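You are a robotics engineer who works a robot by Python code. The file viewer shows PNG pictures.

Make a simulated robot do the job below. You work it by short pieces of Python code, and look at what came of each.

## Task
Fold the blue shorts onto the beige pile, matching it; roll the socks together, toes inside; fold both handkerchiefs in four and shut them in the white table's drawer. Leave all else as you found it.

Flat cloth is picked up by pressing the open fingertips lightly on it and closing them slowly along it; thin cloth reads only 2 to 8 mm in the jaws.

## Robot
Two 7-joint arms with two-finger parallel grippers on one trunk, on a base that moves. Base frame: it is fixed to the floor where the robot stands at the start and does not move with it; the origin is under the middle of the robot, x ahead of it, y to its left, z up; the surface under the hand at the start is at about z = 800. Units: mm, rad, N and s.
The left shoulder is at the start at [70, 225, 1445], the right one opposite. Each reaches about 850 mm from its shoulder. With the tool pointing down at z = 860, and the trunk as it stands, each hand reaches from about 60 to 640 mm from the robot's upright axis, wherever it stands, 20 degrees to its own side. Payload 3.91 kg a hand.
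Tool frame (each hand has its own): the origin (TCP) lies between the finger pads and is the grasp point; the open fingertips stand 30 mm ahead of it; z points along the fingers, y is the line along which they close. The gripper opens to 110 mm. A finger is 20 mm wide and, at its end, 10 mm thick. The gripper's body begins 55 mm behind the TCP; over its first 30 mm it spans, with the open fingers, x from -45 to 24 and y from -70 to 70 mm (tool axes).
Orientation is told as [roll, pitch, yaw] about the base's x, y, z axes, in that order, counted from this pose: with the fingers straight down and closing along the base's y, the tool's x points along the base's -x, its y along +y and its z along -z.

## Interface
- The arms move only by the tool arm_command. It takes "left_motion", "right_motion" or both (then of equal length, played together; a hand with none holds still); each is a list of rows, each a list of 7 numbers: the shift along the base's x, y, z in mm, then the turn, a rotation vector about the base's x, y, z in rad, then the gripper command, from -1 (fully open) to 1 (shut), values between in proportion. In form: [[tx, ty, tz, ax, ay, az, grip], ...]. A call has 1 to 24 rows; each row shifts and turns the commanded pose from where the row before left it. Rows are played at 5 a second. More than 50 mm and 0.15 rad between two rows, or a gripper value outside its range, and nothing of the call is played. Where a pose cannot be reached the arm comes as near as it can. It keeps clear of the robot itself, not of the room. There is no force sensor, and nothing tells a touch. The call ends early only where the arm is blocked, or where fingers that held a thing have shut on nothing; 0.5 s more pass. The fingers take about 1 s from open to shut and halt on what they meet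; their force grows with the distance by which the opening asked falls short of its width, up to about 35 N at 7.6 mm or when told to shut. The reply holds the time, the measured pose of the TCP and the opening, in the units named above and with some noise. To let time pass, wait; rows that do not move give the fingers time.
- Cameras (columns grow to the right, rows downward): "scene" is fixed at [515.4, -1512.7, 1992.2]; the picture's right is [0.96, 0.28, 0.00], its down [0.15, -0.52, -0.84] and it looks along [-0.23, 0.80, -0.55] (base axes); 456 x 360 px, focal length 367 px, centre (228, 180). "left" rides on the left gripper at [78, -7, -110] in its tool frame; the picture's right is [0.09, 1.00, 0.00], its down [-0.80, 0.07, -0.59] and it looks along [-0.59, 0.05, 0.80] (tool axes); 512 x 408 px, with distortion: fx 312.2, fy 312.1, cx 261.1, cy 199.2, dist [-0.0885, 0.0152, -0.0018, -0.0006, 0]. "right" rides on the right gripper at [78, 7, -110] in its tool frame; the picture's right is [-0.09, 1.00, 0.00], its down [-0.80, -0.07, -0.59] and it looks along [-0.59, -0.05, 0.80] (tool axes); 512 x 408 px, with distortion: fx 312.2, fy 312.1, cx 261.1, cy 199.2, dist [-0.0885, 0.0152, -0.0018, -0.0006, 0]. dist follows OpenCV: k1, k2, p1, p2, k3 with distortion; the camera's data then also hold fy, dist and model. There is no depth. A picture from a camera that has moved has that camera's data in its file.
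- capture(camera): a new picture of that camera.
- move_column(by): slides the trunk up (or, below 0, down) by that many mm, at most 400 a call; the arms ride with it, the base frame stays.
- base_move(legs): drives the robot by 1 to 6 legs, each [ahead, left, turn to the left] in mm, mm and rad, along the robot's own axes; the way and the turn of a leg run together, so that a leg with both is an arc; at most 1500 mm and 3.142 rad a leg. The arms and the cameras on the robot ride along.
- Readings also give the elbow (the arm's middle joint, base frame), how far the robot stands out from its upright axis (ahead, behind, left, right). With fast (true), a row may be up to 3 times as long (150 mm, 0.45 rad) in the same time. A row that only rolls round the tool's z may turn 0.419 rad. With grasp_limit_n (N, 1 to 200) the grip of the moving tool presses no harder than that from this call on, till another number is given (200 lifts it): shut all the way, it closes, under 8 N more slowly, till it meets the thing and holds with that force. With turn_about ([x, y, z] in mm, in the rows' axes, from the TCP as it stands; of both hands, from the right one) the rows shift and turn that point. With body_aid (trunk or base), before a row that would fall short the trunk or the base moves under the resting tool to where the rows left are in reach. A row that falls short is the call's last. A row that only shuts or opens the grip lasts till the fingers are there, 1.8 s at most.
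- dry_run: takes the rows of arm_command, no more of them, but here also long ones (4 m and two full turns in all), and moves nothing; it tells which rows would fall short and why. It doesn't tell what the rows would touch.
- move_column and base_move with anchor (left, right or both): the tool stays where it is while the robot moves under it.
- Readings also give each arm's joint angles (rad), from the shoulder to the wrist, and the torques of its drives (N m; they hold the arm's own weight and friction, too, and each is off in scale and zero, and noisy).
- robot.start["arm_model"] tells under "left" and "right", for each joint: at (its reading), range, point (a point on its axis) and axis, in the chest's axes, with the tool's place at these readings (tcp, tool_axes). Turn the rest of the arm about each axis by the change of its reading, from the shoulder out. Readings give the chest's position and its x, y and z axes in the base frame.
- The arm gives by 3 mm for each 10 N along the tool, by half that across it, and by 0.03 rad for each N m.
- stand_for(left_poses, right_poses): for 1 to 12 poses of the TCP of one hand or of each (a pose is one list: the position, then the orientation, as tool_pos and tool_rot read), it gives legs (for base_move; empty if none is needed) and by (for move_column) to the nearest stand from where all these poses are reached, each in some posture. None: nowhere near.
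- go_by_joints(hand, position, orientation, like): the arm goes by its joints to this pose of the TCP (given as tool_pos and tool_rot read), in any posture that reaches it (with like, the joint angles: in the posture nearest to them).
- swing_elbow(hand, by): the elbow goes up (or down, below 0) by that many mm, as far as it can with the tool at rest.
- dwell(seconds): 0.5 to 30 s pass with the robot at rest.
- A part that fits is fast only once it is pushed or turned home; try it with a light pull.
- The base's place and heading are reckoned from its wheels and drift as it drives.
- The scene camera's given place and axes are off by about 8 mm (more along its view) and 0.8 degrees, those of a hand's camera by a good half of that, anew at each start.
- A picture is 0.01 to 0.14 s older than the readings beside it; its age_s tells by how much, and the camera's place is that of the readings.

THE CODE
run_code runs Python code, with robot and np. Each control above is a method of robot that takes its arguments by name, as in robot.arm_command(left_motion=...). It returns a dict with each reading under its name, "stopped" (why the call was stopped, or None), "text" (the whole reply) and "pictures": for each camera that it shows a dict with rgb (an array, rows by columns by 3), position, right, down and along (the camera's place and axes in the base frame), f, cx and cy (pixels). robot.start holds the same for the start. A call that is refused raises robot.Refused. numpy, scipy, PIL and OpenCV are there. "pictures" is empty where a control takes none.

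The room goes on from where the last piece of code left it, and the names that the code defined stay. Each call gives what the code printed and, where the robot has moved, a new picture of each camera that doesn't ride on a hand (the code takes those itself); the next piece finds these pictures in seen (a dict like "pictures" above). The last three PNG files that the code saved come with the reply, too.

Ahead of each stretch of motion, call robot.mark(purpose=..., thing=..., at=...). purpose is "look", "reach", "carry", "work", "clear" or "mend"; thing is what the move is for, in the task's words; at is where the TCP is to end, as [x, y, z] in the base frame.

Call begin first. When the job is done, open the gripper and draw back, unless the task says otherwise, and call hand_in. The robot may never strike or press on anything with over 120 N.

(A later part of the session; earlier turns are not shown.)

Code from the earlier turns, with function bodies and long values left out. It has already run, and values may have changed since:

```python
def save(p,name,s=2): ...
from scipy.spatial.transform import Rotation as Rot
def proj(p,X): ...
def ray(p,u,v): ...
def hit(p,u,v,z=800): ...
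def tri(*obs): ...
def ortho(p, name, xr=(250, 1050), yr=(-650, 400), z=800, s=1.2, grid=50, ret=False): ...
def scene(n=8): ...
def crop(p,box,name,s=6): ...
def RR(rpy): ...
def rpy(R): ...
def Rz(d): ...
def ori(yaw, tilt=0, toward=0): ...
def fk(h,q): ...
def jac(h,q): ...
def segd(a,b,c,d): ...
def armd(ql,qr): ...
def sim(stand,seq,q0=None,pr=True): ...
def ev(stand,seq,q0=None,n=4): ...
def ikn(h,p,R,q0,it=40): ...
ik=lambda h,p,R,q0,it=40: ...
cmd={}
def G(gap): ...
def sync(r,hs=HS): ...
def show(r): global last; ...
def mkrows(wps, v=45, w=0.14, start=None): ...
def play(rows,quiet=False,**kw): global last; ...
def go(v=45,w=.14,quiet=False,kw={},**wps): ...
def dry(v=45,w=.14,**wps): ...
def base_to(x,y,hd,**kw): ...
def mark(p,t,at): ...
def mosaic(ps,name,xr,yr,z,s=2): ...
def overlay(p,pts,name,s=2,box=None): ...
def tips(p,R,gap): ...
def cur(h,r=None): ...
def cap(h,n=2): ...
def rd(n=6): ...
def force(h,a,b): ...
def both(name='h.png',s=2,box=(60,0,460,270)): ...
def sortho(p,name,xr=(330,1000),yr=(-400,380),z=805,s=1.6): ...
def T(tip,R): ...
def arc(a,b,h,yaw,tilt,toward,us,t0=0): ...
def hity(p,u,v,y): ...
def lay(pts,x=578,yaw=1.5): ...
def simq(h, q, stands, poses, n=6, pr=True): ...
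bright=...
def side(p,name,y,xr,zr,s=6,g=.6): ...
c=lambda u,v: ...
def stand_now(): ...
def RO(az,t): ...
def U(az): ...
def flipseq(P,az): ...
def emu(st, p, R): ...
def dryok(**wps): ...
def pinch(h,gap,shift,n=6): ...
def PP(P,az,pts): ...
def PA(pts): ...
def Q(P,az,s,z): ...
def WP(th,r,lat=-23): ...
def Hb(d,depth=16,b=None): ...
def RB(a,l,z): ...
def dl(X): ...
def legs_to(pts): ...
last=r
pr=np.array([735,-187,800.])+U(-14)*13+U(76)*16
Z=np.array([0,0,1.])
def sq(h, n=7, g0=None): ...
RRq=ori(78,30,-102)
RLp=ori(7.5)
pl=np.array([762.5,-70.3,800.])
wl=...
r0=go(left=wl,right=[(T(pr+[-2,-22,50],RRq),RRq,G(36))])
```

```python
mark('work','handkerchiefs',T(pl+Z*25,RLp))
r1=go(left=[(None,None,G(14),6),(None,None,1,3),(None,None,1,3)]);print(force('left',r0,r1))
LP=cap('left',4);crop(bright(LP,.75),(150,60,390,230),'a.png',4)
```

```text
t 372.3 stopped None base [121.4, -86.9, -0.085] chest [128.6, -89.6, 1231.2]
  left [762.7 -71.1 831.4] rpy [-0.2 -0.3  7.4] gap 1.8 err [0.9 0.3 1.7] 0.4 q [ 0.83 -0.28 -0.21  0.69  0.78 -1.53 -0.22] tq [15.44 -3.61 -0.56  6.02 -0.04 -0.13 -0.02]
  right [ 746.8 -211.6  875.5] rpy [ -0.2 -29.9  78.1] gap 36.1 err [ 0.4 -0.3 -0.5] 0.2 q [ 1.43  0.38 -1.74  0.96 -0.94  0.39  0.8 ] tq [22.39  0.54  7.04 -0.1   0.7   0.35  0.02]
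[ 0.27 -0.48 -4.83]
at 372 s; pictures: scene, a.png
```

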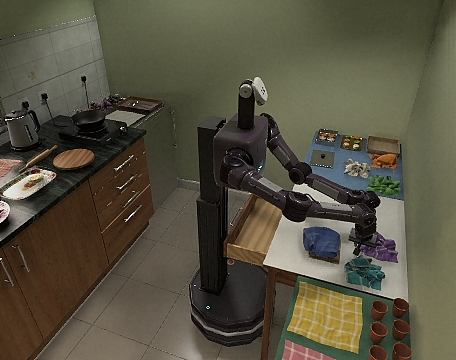

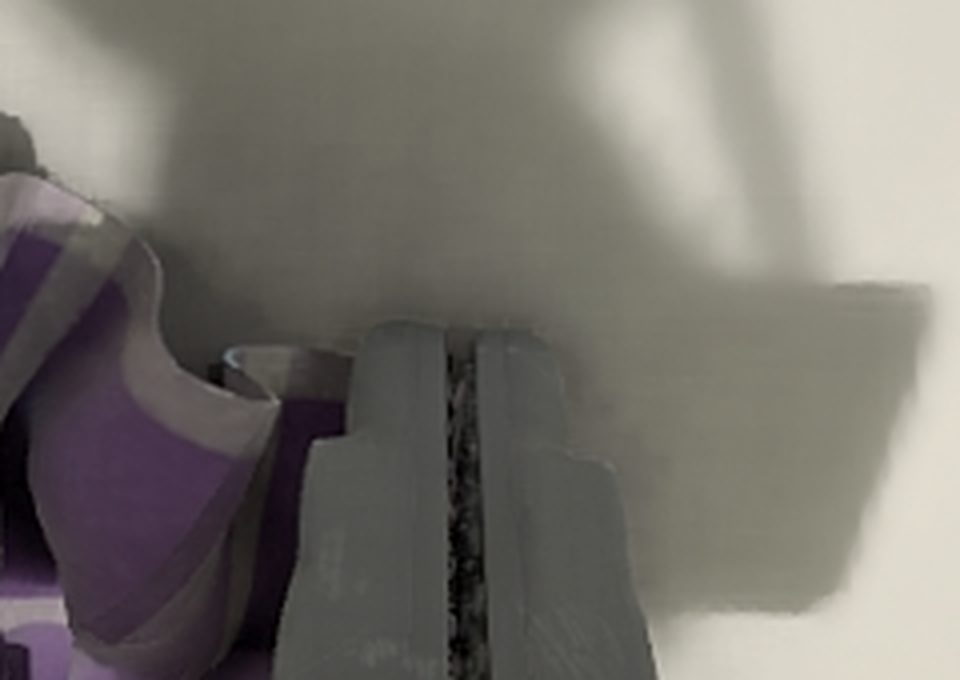

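```python
RLq=ori(7.5,30,125)
wl=[(T(pl+[0,2,18],RLp),RLp,1),(T(pl+[-4,22,55],RLq),RLq,1)]
RRp=ori(-14)
pr=np.array([735,-187,800.])+U(76)*24+U(-14)*6
wr=[None,(T(pr+[-8,-35,55],ori(45,20,-130)),ori(45,20,-130),G(36)),(T(pr+[-4,-12,48],ori(-14,6,-170)),ori(-14,6,-170),G(36))]
rr=dry(left=wl,right=wr)
r=go(left=wl,right=wr)
RP=cap('right',4);crop(bright(RP,.7),(100,30,440,240),'b.png',3);ortho(bright(RP,.7),'o.png',(700,820),(-220,-60),801,7)
LP=cap('left',4);crop(bright(LP,.75),(60,20,400,240),'a.png',3)
```

```text
every row is in reach
t 378.1 stopped None base [121.4, -86.9, -0.085] chest [129.0, -88.4, 1231.0]
  left [750.5 -35.9 880.6] rpy [-27.  -13.2  10.8] gap 1.8 err [ 0.6  0.1 -0.4] 0.2 q [ 0.54 -0.19  0.31  1.28 -1.17 -1.42  1.19] tq [15.39 -1.31 -2.09  7.12  0.05  0.57  0.  ]
  right [ 740.  -177.2  877.1] rpy [  2.3  -5.6 -14. ] gap 36.1 err [ 0.5  0.5 -0.7] 0.2 q [ 1.38  0.04 -1.49  0.71 -1.36 -0.23  2.36] tq [22.95 -0.05  5.3   0.96  0.22  0.06 -0.04]
at 378 s; pictures: scene, b.png, o.png, a.png
```

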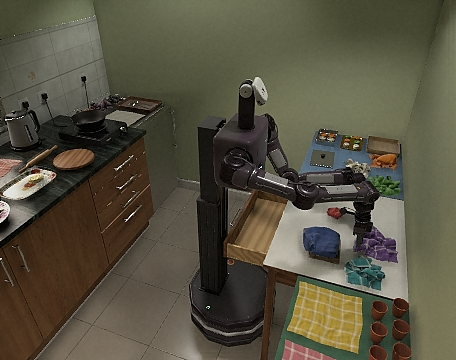

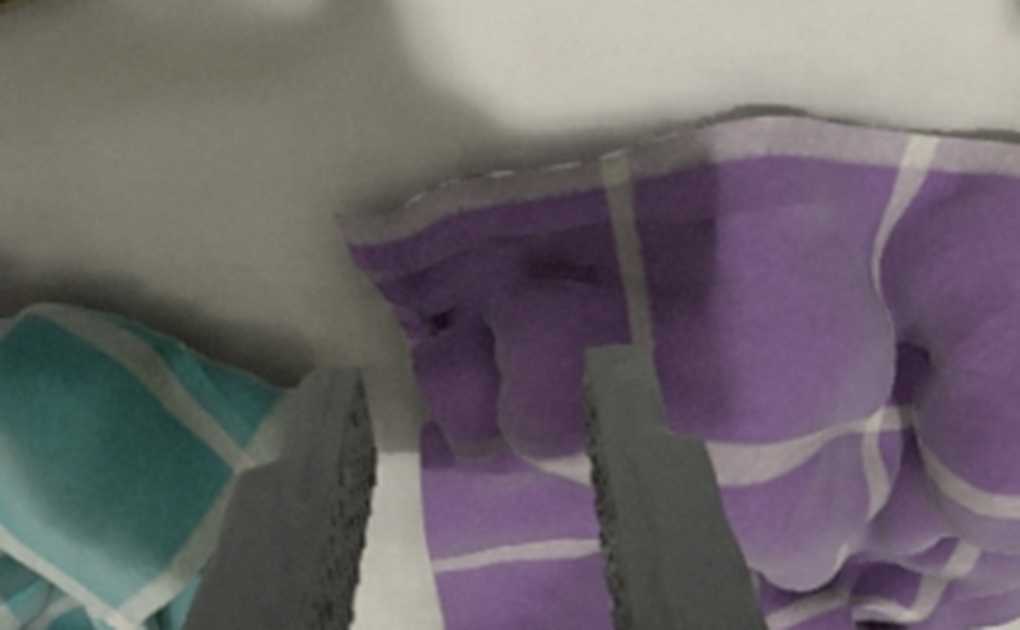

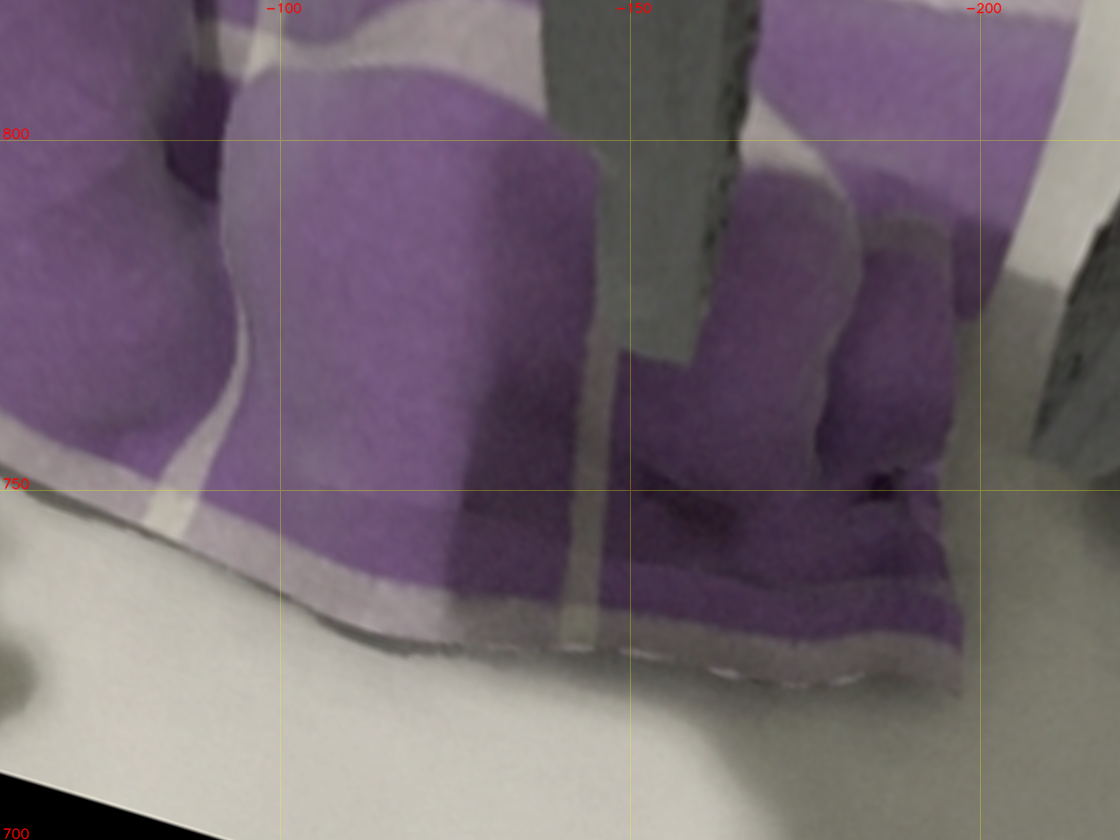

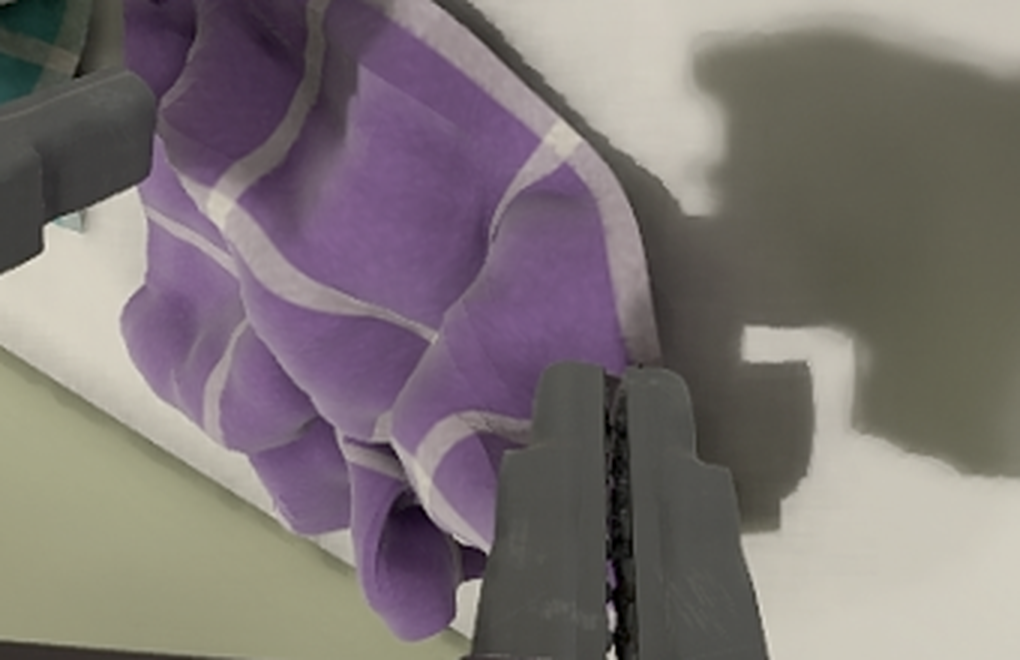

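```python
RRp=ori(-6);pr=np.array([721,-196.5,800.])+U(84)*23+U(-6)*7
def press(h,tip,R,gap,dz=-1.0):
    r0=last;off=np.array(r0[h+'_tool_pos'])-cmd[h][0]
    r1=go(**{h:[(T(tip+Z*dz,R)-off,R,G(gap),3),(None,None,None,1)]});print(force(h,r0,r1));return r1
CLOSE=[(None,None,G(14),6),(None,None,1,3),(None,None,1,3)]
mark('reach','handkerchiefs',T(pr,RRp))
r0=go(right=[(T(pr+Z*12,RRp),RRp,G(36))])
if not r0['stopped']:
    r1=press('right',pr,RRp,36)
    RP=cap('right',4);crop(bright(RP,.7),(150,60,390,230),'b.png',4)
```

```text
t 379.3 stopped None base [121.4, -86.9, -0.085] chest [129.2, -88.3, 1230.7]
  left [750.4 -36.5 881. ] rpy [-27.  -13.2  10.8] gap 1.8 err [ 0.5 -0.5  0. ] 0.2 q [ 0.54 -0.19  0.31  1.28 -1.18 -1.42  1.19] tq [15.5  -1.46 -1.77  7.3  -0.01  0.42  0.01]
  right [ 733.2 -173.   840.2] rpy [-0.3  0.2 -5.9] gap 36.1 err [ 2.8  1.4 -1.8] 0.3 q [ 1.37 -0.24 -1.78  0.22 -1.34  0.11  2.09] tq [21.99 -0.78  2.04 -0.64 -0.03 -0.06  0.05]
t 380.6 stopped None base [121.4, -86.9, -0.085] chest [128.7, -87.8, 1229.6]
  left [750.1 -35.8 881. ] rpy [-27.  -13.2  10.8] gap 1.8 err [0.2 0.2 0. ] 0.2 q [ 0.55 -0.18  0.3   1.28 -1.2  -1.41  1.22] tq [16.04 -2.28 -1.65  7.02 -0.03  0.38  0.03]
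  right [ 730.7 -174.7  830.7] rpy [-0.2  0.1 -6. ] gap 36.1 err [ 3.2  1.  -0.1] 0.3 q [ 1.37 -0.2  -1.81  0.32 -1.32  0.12  2.15] tq [20.97 -0.13  1.99 -0.92 -0.17 -0.21 -0.06]
[ 0.   -0.83 -1.8 ]
at 381 s; pictures: scene, b.png
```

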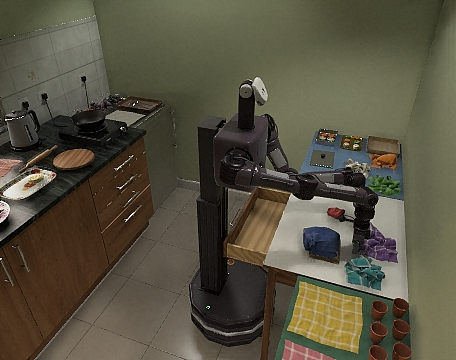

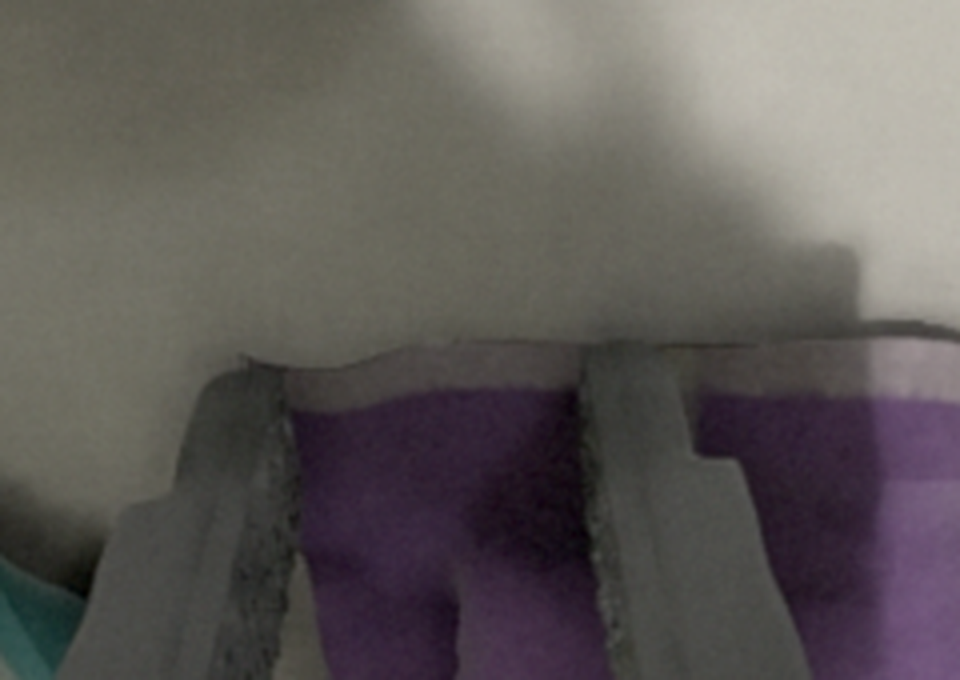

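```python
mark('work','handkerchiefs',[700,-170,1140])
p0=cmd['right'][0]-Z*.8
r1=go(right=[(p0,None,None,1)]+CLOSE);print(force('right',r0,r1))
if r1['right_finger_gap']>.8:
    RLh=ori(0,22,125);RRh=ori(-10,22,-135)
    cy=-90
    wl=[None,(T([712,cy+78,900],RLh),RLh,1)]
    wr=[(T(pr+[-3,0,20],RRp),RRp,1),(T([698,cy-78,900],RRh),RRh,1)]
    print(dryok(left=wl,right=wr))
    r=go(left=wl,right=wr,v=30)
    if not r['stopped']:
        r=robot.move_column(by=213);sync(r);show(r);last=r
        S=scene(4);crop(S,(300,120,420,280),'s.png',6)
        RP=cap('right',4);crop(bright(RP,.7),(0,0,512,260),'b.png',2)
        LP=cap('left',4);crop(bright(LP,.75),(0,0,512,260),'a.png',2)
```

```text
t 388.9 stopped None base [121.4, -86.9, -0.085] chest [128.5, -87.9, 1229.6]
  left [750.  -36.  881.3] rpy [-27.  -13.2  10.8] gap 1.8 err [0.1 0.  0.3] 0.2 q [ 0.55 -0.18  0.3   1.28 -1.2  -1.41  1.22] tq [15.47 -1.74 -2.01  7.14  0.13  0.52  0.  ]
  right [ 730.2 -174.6  830.6] rpy [-0.3  0.1 -6.1] gap 2.0 err [2.7 1.1 0.6] 0.3 q [ 1.37 -0.2  -1.81  0.31 -1.32  0.12  2.15] tq [19.73 -0.79  1.77 -0.93 -0.15  0.07  0.01]
[-0.16 -0.09 -3.96]
every row is in reach
t 393.4 stopped None base [121.4, -86.9, -0.085] chest [129.0, -88.1, 1231.4]
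  left [705.4  -3.3 928.9] rpy [-18.3 -12.3   2.1] gap 1.8 err [-0.2 -0.5  1.1] 0.2 q [ 1.28  0.72 -1.33  1.55 -1.22 -0.18  2.38] tq [16.61  0.89  9.14  1.64  0.8   0.08 -0.01]
  right [ 689.7 -175.7  927.4] rpy [ 18.  -12.4 -12.1] gap 2.0 err [-0.4  0.2 -0.4] 0.3 q [ 1.37  0.49 -1.46  1.48 -1.18 -0.21  2.56] tq [19.9   0.74  8.98  1.43  0.62 -0.02  0.04]
t 396.7 stopped None base [121.4, -86.9, -0.085] chest [130.1, -88.1, 1443.4]
  left [ 705.1   -3.4 1141.3] rpy [-18.3 -12.3   2.1] gap 1.8 err [0. 0. 0.] 0.0 q [ 1.29  0.72 -1.34  1.55 -1.22 -0.17  2.39] tq [16.74  1.47  9.38  1.93  0.7   0.1   0.01]
  right [ 689.5 -176.1 1139.4] rpy [ 18.  -12.5 -12.1] gap 2.0 err [0. 0. 0.] 0.0 q [ 1.38  0.5  -1.48  1.49 -1.17 -0.21  2.57] tq [20.24  0.86  9.36  1.48  0.65  0.07  0.03]
at 398 s; pictures: scene, s.png, b.png, a.png
```

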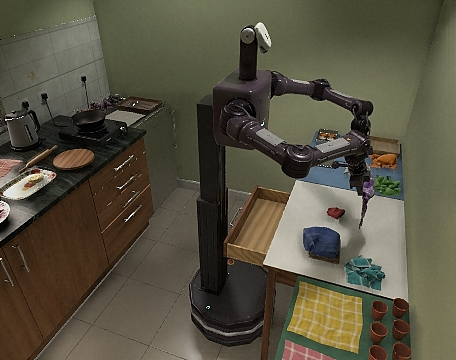

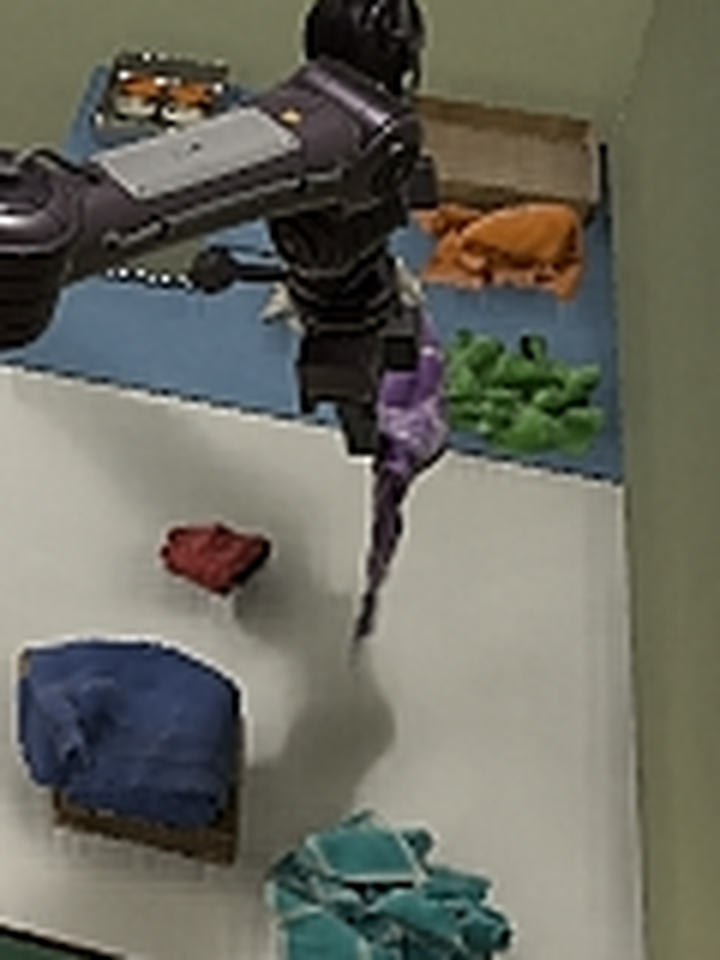

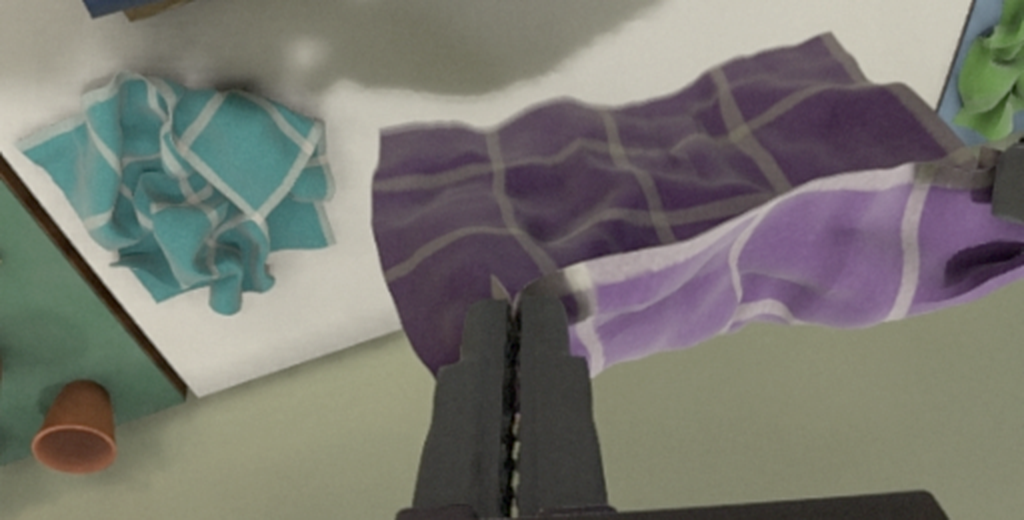

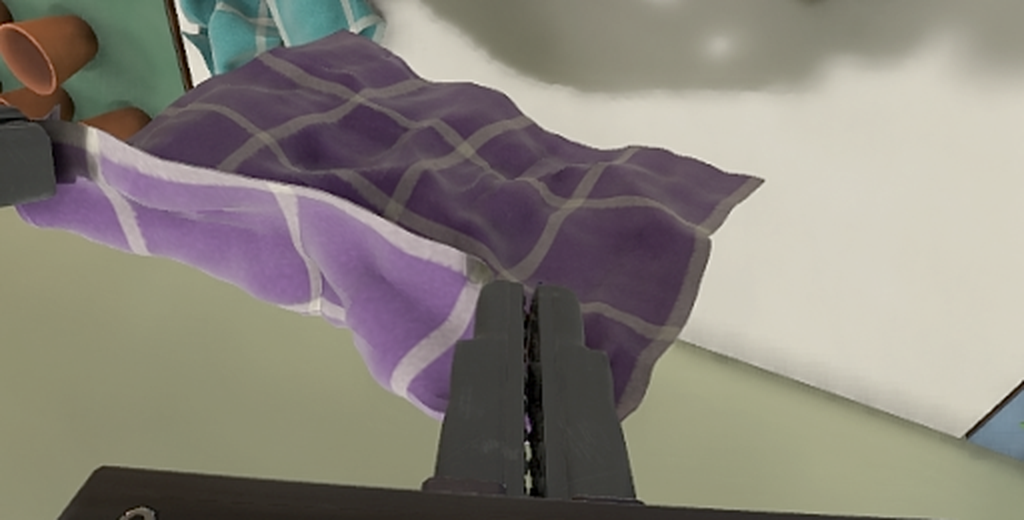

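```python
FR,e1=tri((RP,380/2,130/2),(LP,340/2,30/2));FL,e2=tri((RP,828/2,35/2),(LP,765/2,180/2))
print(FR,e1,FL,e2,np.linalg.norm(FR-FL))
pts=[tri((RP,a[0]/2,a[1]/2),(LP,b[0]/2,b[1]/2)) for a,b in [((491,133),(416,76)),((610,109),(525,118)),((717,69),(637,148))]]
for p in pts:print(p)
ch=[FR]+[p[0] for p in pts]+[FL];print([round(np.linalg.norm(a-b),1) for a,b in zip(ch[:-1],ch[1:])])
for a,b in [((497,172),(362,96)),((617,150),(462,152)),((737,135),(578,203)),((373,188),(262,57)),((510,232),(265,138)),((388,277),(188,106)),((890,86),(710,233))]:print(tri((RP,a[0]/2,a[1]/2),(LP,b[0]/2,b[1]/2)))
print('top stripes',[tri((RP,a[0]/2,a[1]/2),(LP,b[0]/2,b[1]/2))[0] for a,b in [((578,268),(92,130)),((765,203),(283,185)),((918,168),(472,258))]])
```

```text
[ 723.6  -182.96  918.65] [array([0.1, 0.3]), array([ 0. , -0.3])] [743.14  48.08 950.15] [array([-0. , -0.5]), array([-0.2,  0.5])] 233.99627457129392
(array([ 736.9 , -132.46,  933.26]), [array([-0.4, -1.8]), array([-0.4,  1.7])])
(array([745.36, -71.02, 938.27]), [array([-0.3, -1.6]), array([-0.5,  1.6])])
(array([744.47, -12.55, 943.13]), [array([0., 0.]), array([ 0. , -0.1])])
[np.float64(54.2), np.float64(62.2), np.float64(58.7), np.float64(61.1)]
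(array([ 733.84, -141.19,  973.28]), [array([-0.5, -2.4]), array([-0.5,  2.2])])
(array([744.29, -86.25, 980.98]), [array([0.2, 0.8]), array([ 0.2, -0.8])])
(array([753.89, -28.53, 988.07]), [array([-0.1, -0.6]), array([-0.2,  0.5])])
(array([ 722.25, -195.07,  970.97]), [array([ 0. , -0.1]), array([-0.,  0.])])
(array([ 727.4 , -151.89, 1031.69]), [array([0.3, 0.8]), array([ 0.2, -0.8])])
(array([ 729.22, -201.13, 1021.31]), [array([-0.9, -3. ]), array([-0.7,  2.7])])
(array([ 736.47,   28.85, 1017.17]), [array([-0.1, -1.5]), array([-0.7,  1.6])])
top stripes [array([ 689.8 , -148.86, 1107.12]), array([ 699.24,  -90.24, 1100.21]), array([ 710.54,  -33.85, 1098.13])]
at 398 s; pictures: none, as the robot has not moved
```

```python
def HH(pts):
    # pts: (x,y,z,az,half,out,back[,gap[,rows]])
    wl=[];wr=[]
    for q in pts:
        x,y,z,a,hf,out,back=q[:7];c=np.array([x,y,z],float);n=U(a+90)
        g=None if len(q)<8 or q[7] is None else G(q[7])
        for s,w in ((1,wl),(-1,wr)):
            R=Rot.from_rotvec(U(a)*np.radians(-s*out)).as_matrix()@ori(a,back,a+180)
            w.append((T(c+s*hf*n,R),R,g)+tuple(q[8:]))
    return dict(left=wl,right=wr)
pa=[(570,12,1085,-5,80,18,8),(350,38,1012,-5,80,18,0),(365,37,982,-5,80,18,0),(435,31,925,-5,80,16,4),(510,24,882,-5,80,15,8)]
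pb=[(470,28,860,-5,80,12,8),(428,32,825,-5,80,6,5),(428,32,803,-5,80,0,0)]
W=HH(pa+pb)
print(rpy(W['left'][0][1]),rpy(W['right'][0][1]))
def dry2(W,v=70,w=.2):
    rows=mkrows(W,v,w);n=len(next(iter(rows.values())));print(n,'rows',robot.dry_run(**{h+'_motion':rows[h][:24] for h in rows})['text'])
dry2(W)
```

```text
[-0.32 -0.13 -0.04] [ 0.32 -0.13 -0.13]
15 rows every row is in reach
at 398 s; pictures: scene
```

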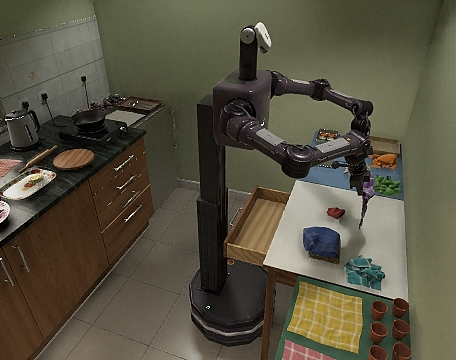

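```python
W=HH(pa[:2]);mark('carry','handkerchiefs',W['right'][-1][0]);r=go(v=40,**W)
RP=cap('right',4);crop(bright(RP,.7),(0,0,512,260),'b.png',2)
LP=cap('left',4);crop(bright(LP,.75),(0,0,512,260),'a.png',2)
S=scene(4);crop(S,(240,120,380,280),'s.png',5)
```

```text
t 401.0 stopped None base [121.4, -86.9, -0.085] chest [126.3, -86.2, 1444.2]
  left [ 357.1  127.9 1040.3] rpy [-18.3  -0.1  -5. ] gap 1.8 err [-0.7  1.  -0.2] 0.3 q [ 0.74  1.6  -1.54  2.41 -0.75 -0.29  2.12] tq [3.14 5.97 4.34 3.66 0.23 0.14 0.  ]
  right [ 342.   -50.6 1041.6] rpy [18.2 -0.2 -4.8] gap 2.0 err [-0.2  0.3  1.1] 0.3 q [ 0.63  0.34 -1.37  2.08 -1.46 -0.85  3.02] tq [ 9.47 -1.95  4.69  5.27  0.5   0.06  0.02]
at 402 s; pictures: scene, b.png, a.png, s.png
```

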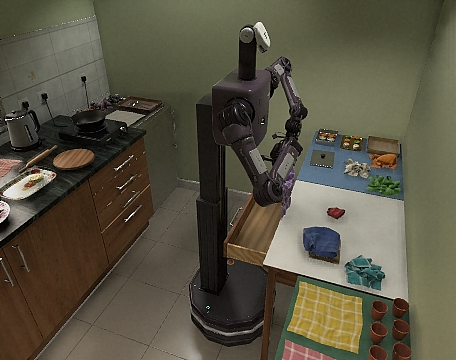

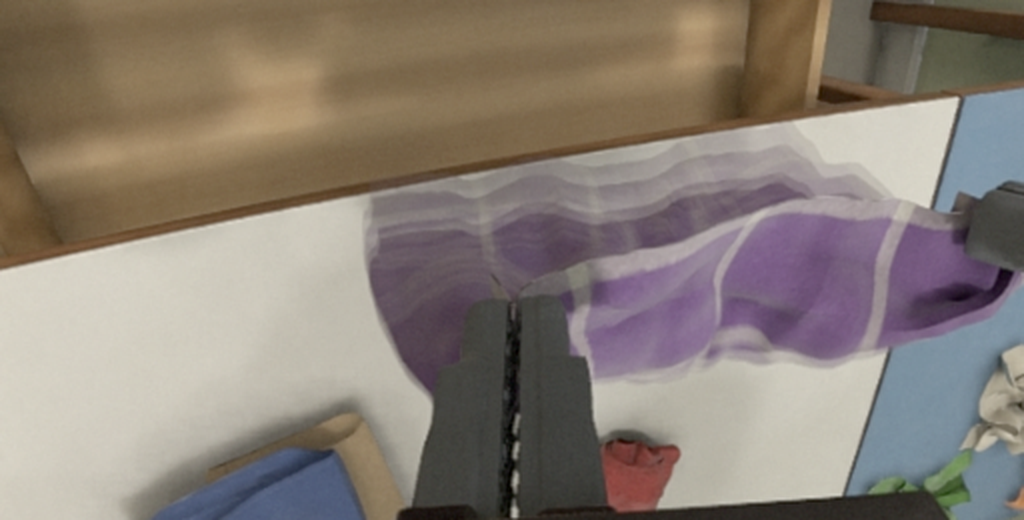

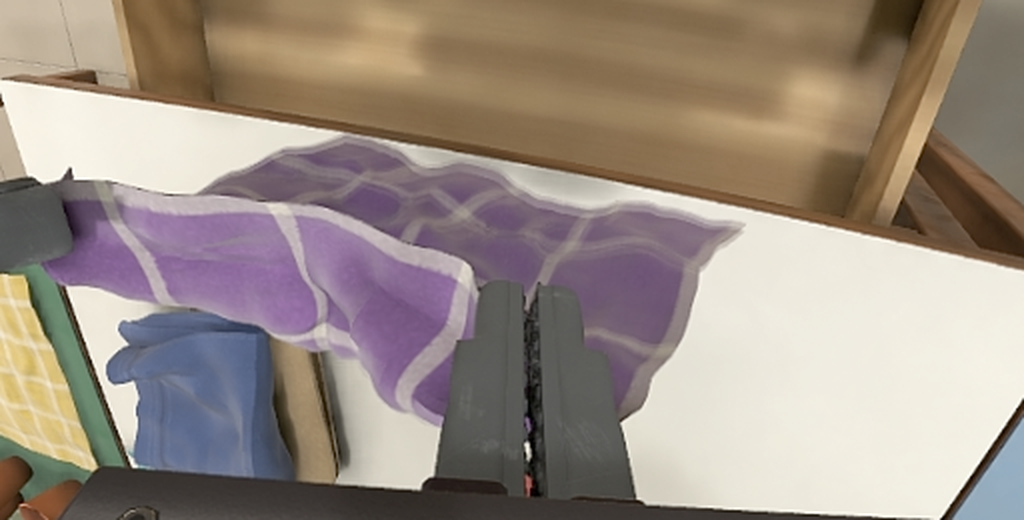

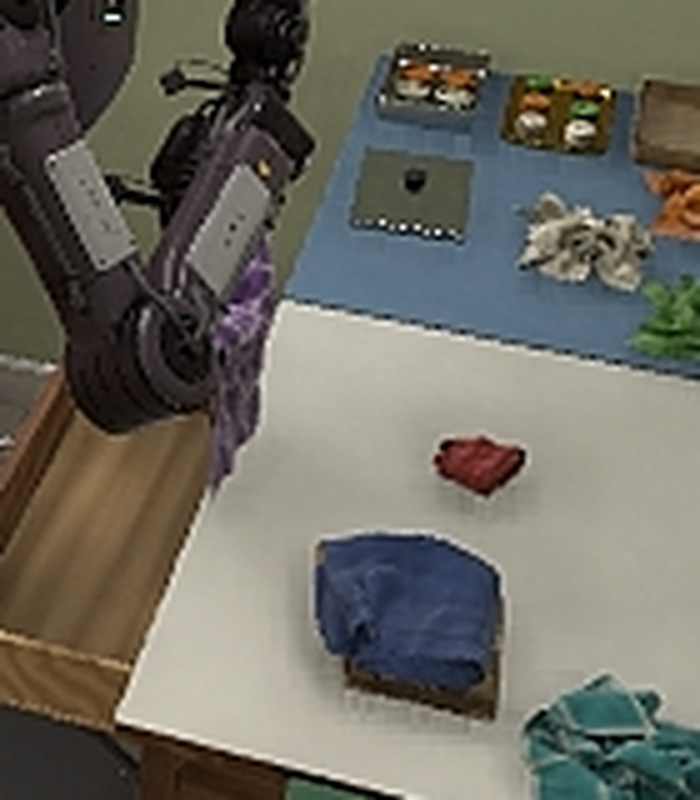

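```python
pa2=[(372,37,988,-5,80,18,0),(440,31,930,-5,80,16,4),(515,24,885,-5,80,15,8)]
W=HH(pa2);dry2(W,25,.14);mark('work','handkerchiefs',W['right'][-1][0]);r=go(v=22,**W)
RP=cap('right',3);crop(bright(RP,.7),(0,0,512,260),'b.png',2)
LP=cap('left',3);crop(bright(LP,.75),(0,0,512,260),'a.png',2)
S=scene(4);crop(S,(260,170,360,260),'s.png',8)
```

```text
10 rows every row is in reach
t 407.4 stopped None base [121.4, -86.9, -0.085] chest [127.7, -86.6, 1443.2]
  left [519.5 112.4 913.2] rpy [-15.5  -8.   -2.8] gap 1.8 err [ 1.   0.7 -0.5] 0.4 q [ 0.77  1.08 -1.57  1.75 -0.63 -0.29  1.99] tq [9.71 5.6  6.62 3.48 0.42 0.04 0.  ]
  right [503.  -62.1 914. ] rpy [15.4 -7.6 -6.9] gap 2.0 err [-0.2  0.9  0.3] 0.4 q [ 0.71  0.31 -1.46  1.47 -0.85 -0.71  2.3 ] tq [12.6  -2.66  6.5   5.23  0.52  0.14 -0.13]
at 407 s; pictures: scene, b.png, a.png, s.png
```

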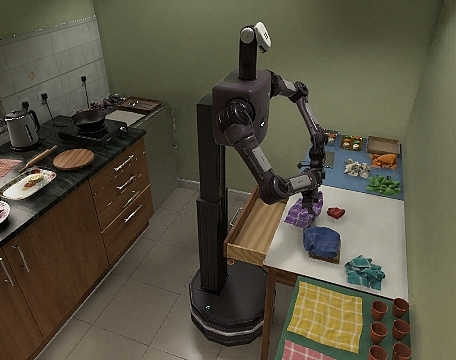

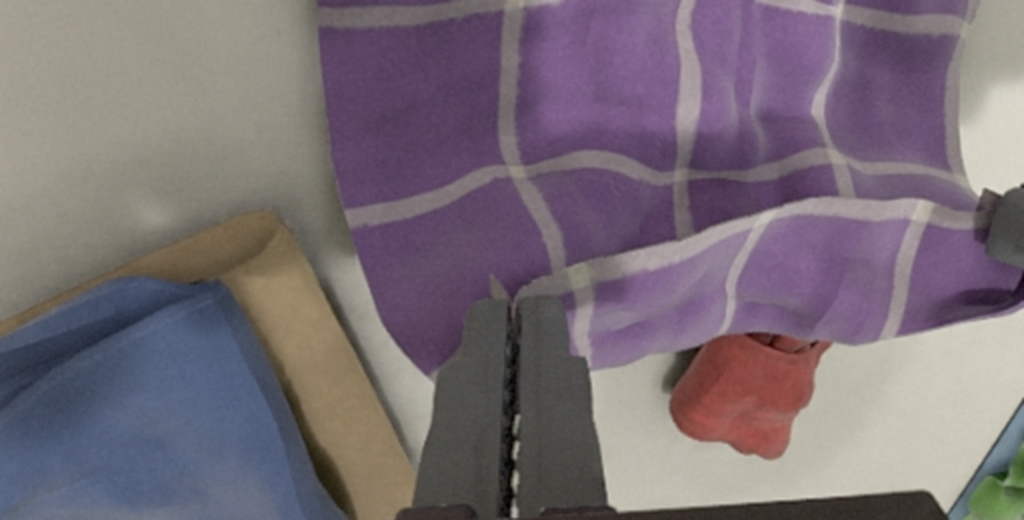

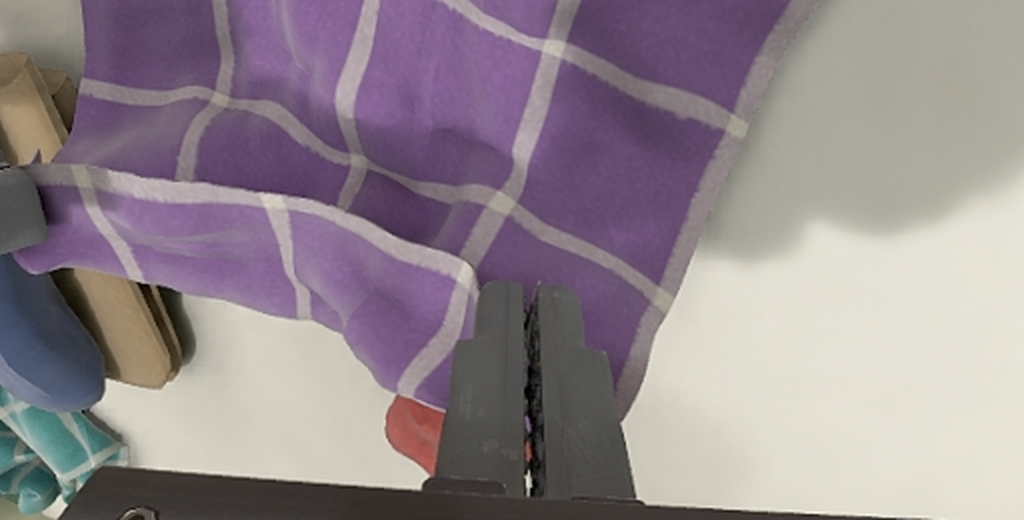

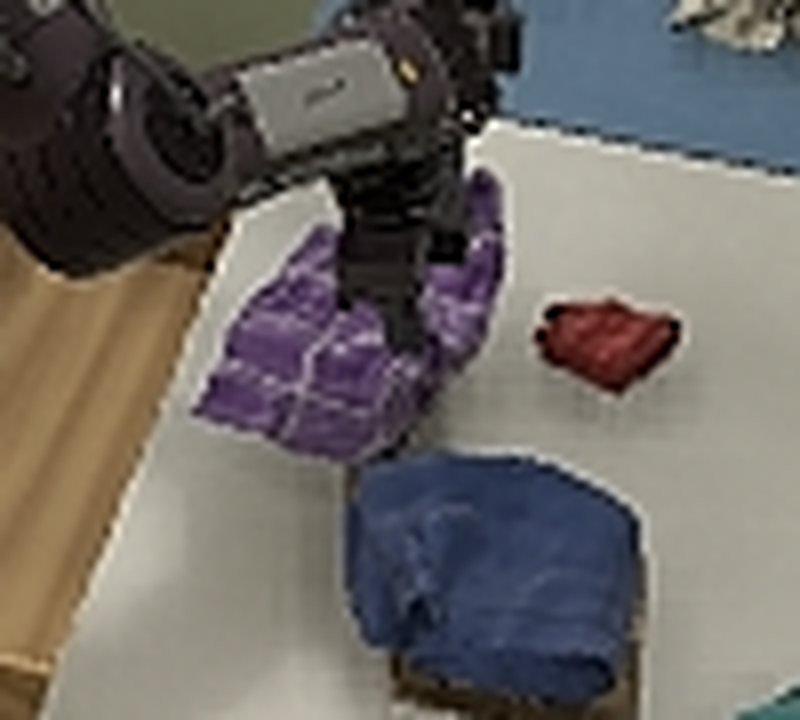

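```python
for nm,a,b in [('mid R',(345,218),(80,86)),('mid R1',(512,172),(217,99)),('mid c',(683,178),(355,161)),('mid L1',(836,158),(503,201)),('3 L1',(842,14),(553,46)),('3 L',(968,28),(742,128))]:
    print(nm,tri((RP,a[0]/2,a[1]/2),(LP,b[0]/2,b[1]/2)))
W=HH([(478,28,874,-5,80,13,4),(440,31,850,-5,80,10,0)]);dry2(W,25,.14);r=go(v=20,**W)
RP=cap('right',4);crop(bright(RP,.7),(0,0,512,260),'b.png',2)
LP=cap('left',4);crop(bright(LP,.75),(0,0,512,260),'a.png',2)
S=scene(4);crop(S,(260,170,360,260),'s.png',8)
```

```text
mid R (array([496.13, -91.48, 819.76]), [array([0.2, 0.7]), array([ 0. , -0.6])])
mid R1 (array([501.  , -34.86, 811.92]), [array([0.1, 0.2]), array([ 0. , -0.3])])
mid c (array([516.6 ,  23.73, 819.83]), [array([ 0. , -0.3]), array([-0. ,  0.3])])
mid L1 (array([520.79,  80.81, 828.35]), [array([ 0. , -0.6]), array([-0.1,  0.6])])
3 L1 (array([478.41,  91.04, 807.59]), [array([ 0.1, -1. ]), array([-0.2,  1.1])])
3 L (array([495.62, 151.09, 807.23]), [array([-0. ,  0.6]), array([ 0.2, -0.8])])
4 rows every row is in reach
t 408.9 stopped None base [121.4, -86.9, -0.085] chest [126.9, -86.3, 1443.6]
  left [448.3 116.7 878.7] rpy [-10.1  -0.1  -5.3] gap 1.8 err [ 0.9  0.8 -0.8] 0.4 q [ 0.73  1.03 -1.65  1.76 -0.69 -0.38  2.04] tq [ 7.82  4.71  5.08  3.4   0.24  0.18 -0.06]
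  right [432.4 -52.8 880.1] rpy [10.3  0.1 -4.8] gap 2.0 err [-0.2  1.1  0.6] 0.4 q [ 0.62  0.23 -1.48  1.41 -0.96 -0.74  2.37] tq [11.23 -3.47  5.25  5.16  0.09  0.13  0.03]
at 409 s; pictures: scene, b.png, a.png, s.png
```

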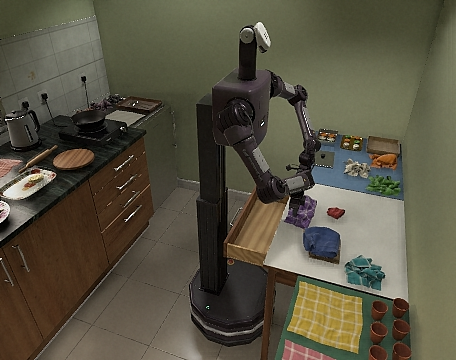

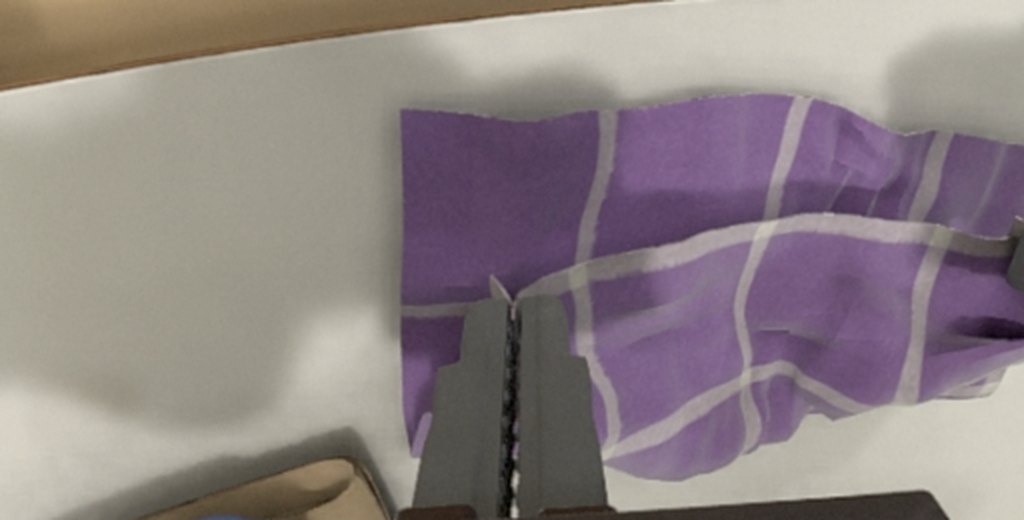

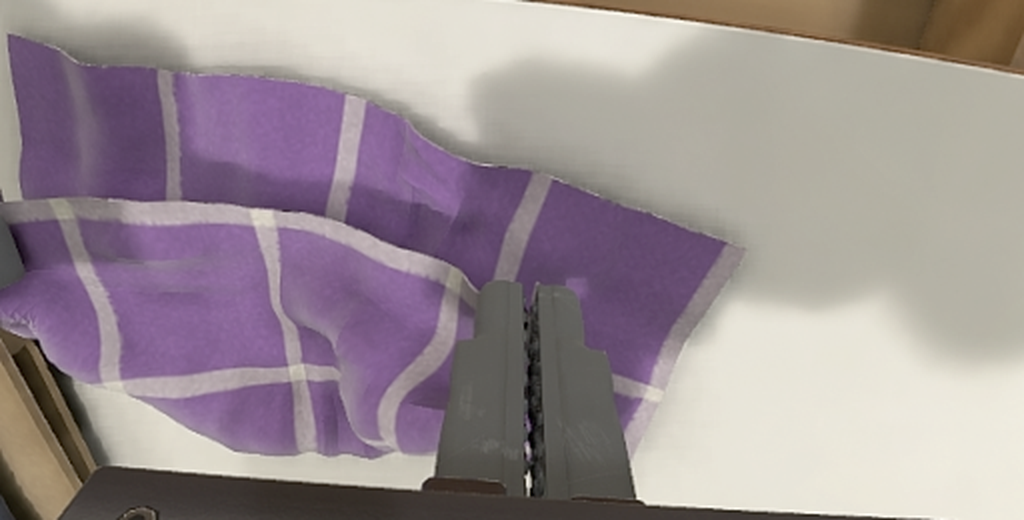

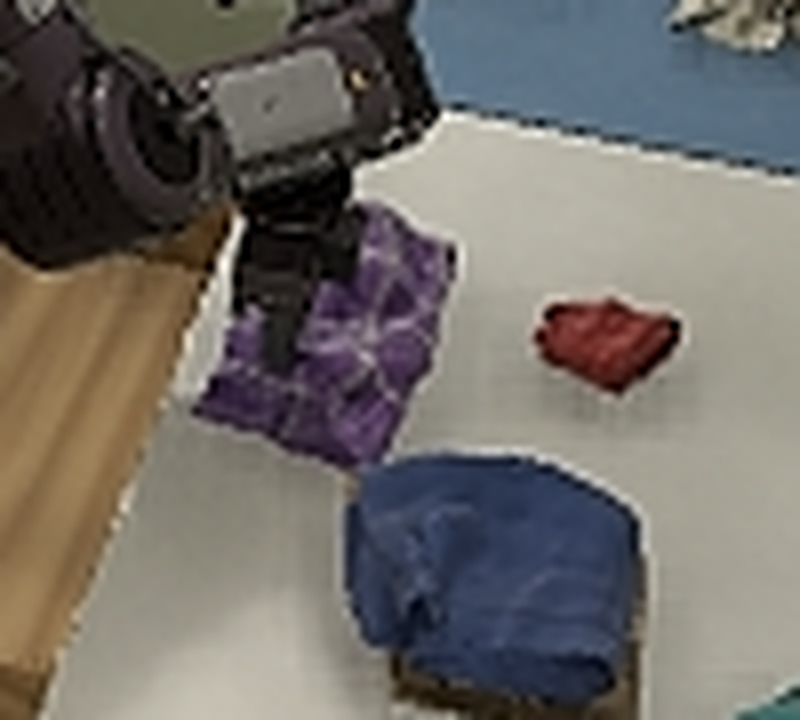

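```python
for nm,a,b in [('FR',(401,109),(8,34)),('s1',(608,111),(164,70)),('s2',(803,98),(356,96)),('s3',(943,133),(542,174)),('top1',(578,266),(58,200)),('top2',(768,221),(262,211)),('top3',(941,226),(455,266))]:
    print(nm,tri((RP,a[0]/2,a[1]/2),(LP,b[0]/2,b[1]/2)))
print('FL',hit(LP,745/2,249/2,801),'left edge',hit(LP,660/2,400/2,802),'FR',hit(RP,401/2,109/2,801),'right edge',hit(RP,401/2,312/2,801))
mosaic([LP,RP],'o.png',(360,600),(-130,200),802,3.5)
```

```text
FR (array([383.47, -63.25, 804.32]), [array([-0.1, -0.2]), array([0. , 0.2])])
s1 (array([395.45,  -6.89, 806.54]), [array([-0. , -0.4]), array([0. , 0.3])])
s2 (array([403.38,  54.21, 805.68]), [array([ 0. , -0.4]), array([-0. ,  0.4])])
s3 (array([424.2 , 108.54, 804.12]), [array([ 0. , -0.1]), array([-0. ,  0.1])])
top1 (array([424.26, -28.29, 840.79]), [array([0.1, 0.8]), array([ 0. , -0.7])])
top2 (array([429.7 ,  31.13, 829.55]), [array([0. , 0.8]), array([ 0.1, -0.9])])
top3 (array([442.31,  88.68, 832.69]), [array([0. , 0.1]), array([ 0. , -0.1])])
FL [444.22 170.77 801.  ] left edge [502.26 151.92 802.  ] FR [384.14 -63.36 801.  ] right edge [444.32 -80.57 801.  ]
at 409 s; pictures: o.png
```

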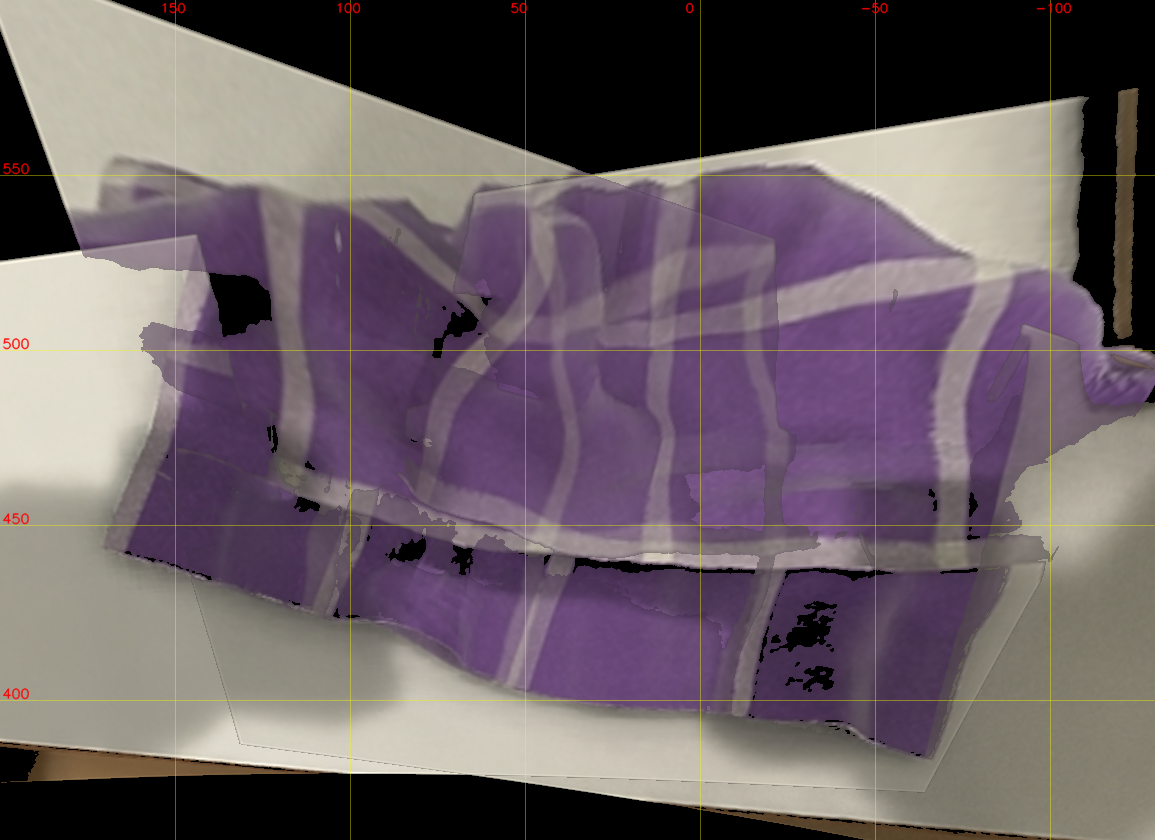

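```python
W=HH([(424,45,838,-10,81,7,0),(417,52,816,-13,82.5,2,0)]);dry2(W,15,.1);r=go(v=15,**W)
RP=cap('right',4);crop(bright(RP,.7),(100,30,512,240),'b.png',3)
LP=cap('left',4);crop(bright(LP,.75),(0,30,412,240),'a.png',3)
S=scene(4);crop(S,(260,170,360,260),'s.png',8)
```

```text
5 rows every row is in reach
t 410.5 stopped None base [121.4, -86.9, -0.085] chest [127.1, -86.2, 1443.6]
  left [436.6 134.1 845.9] rpy [ -2.3  -0.4 -13.3] gap 1.8 err [ 0.8  0.7 -0.1] 0.6 q [ 0.71  0.96 -1.71  1.68 -0.68 -0.5   1.92] tq [ 8.22  5.22  4.87  3.78 -0.13  0.07 -0.02]
  right [398.8 -28.7 846.9] rpy [  2.    0.3 -12.8] gap 2.0 err [0.6 0.7 0.9] 0.4 q [ 0.55  0.05 -1.51  1.21 -0.98 -0.9   2.52] tq [ 9.97 -5.1   4.2   5.49 -0.06  0.09 -0.01]
at 411 s; pictures: scene, b.png, a.png, s.png
```

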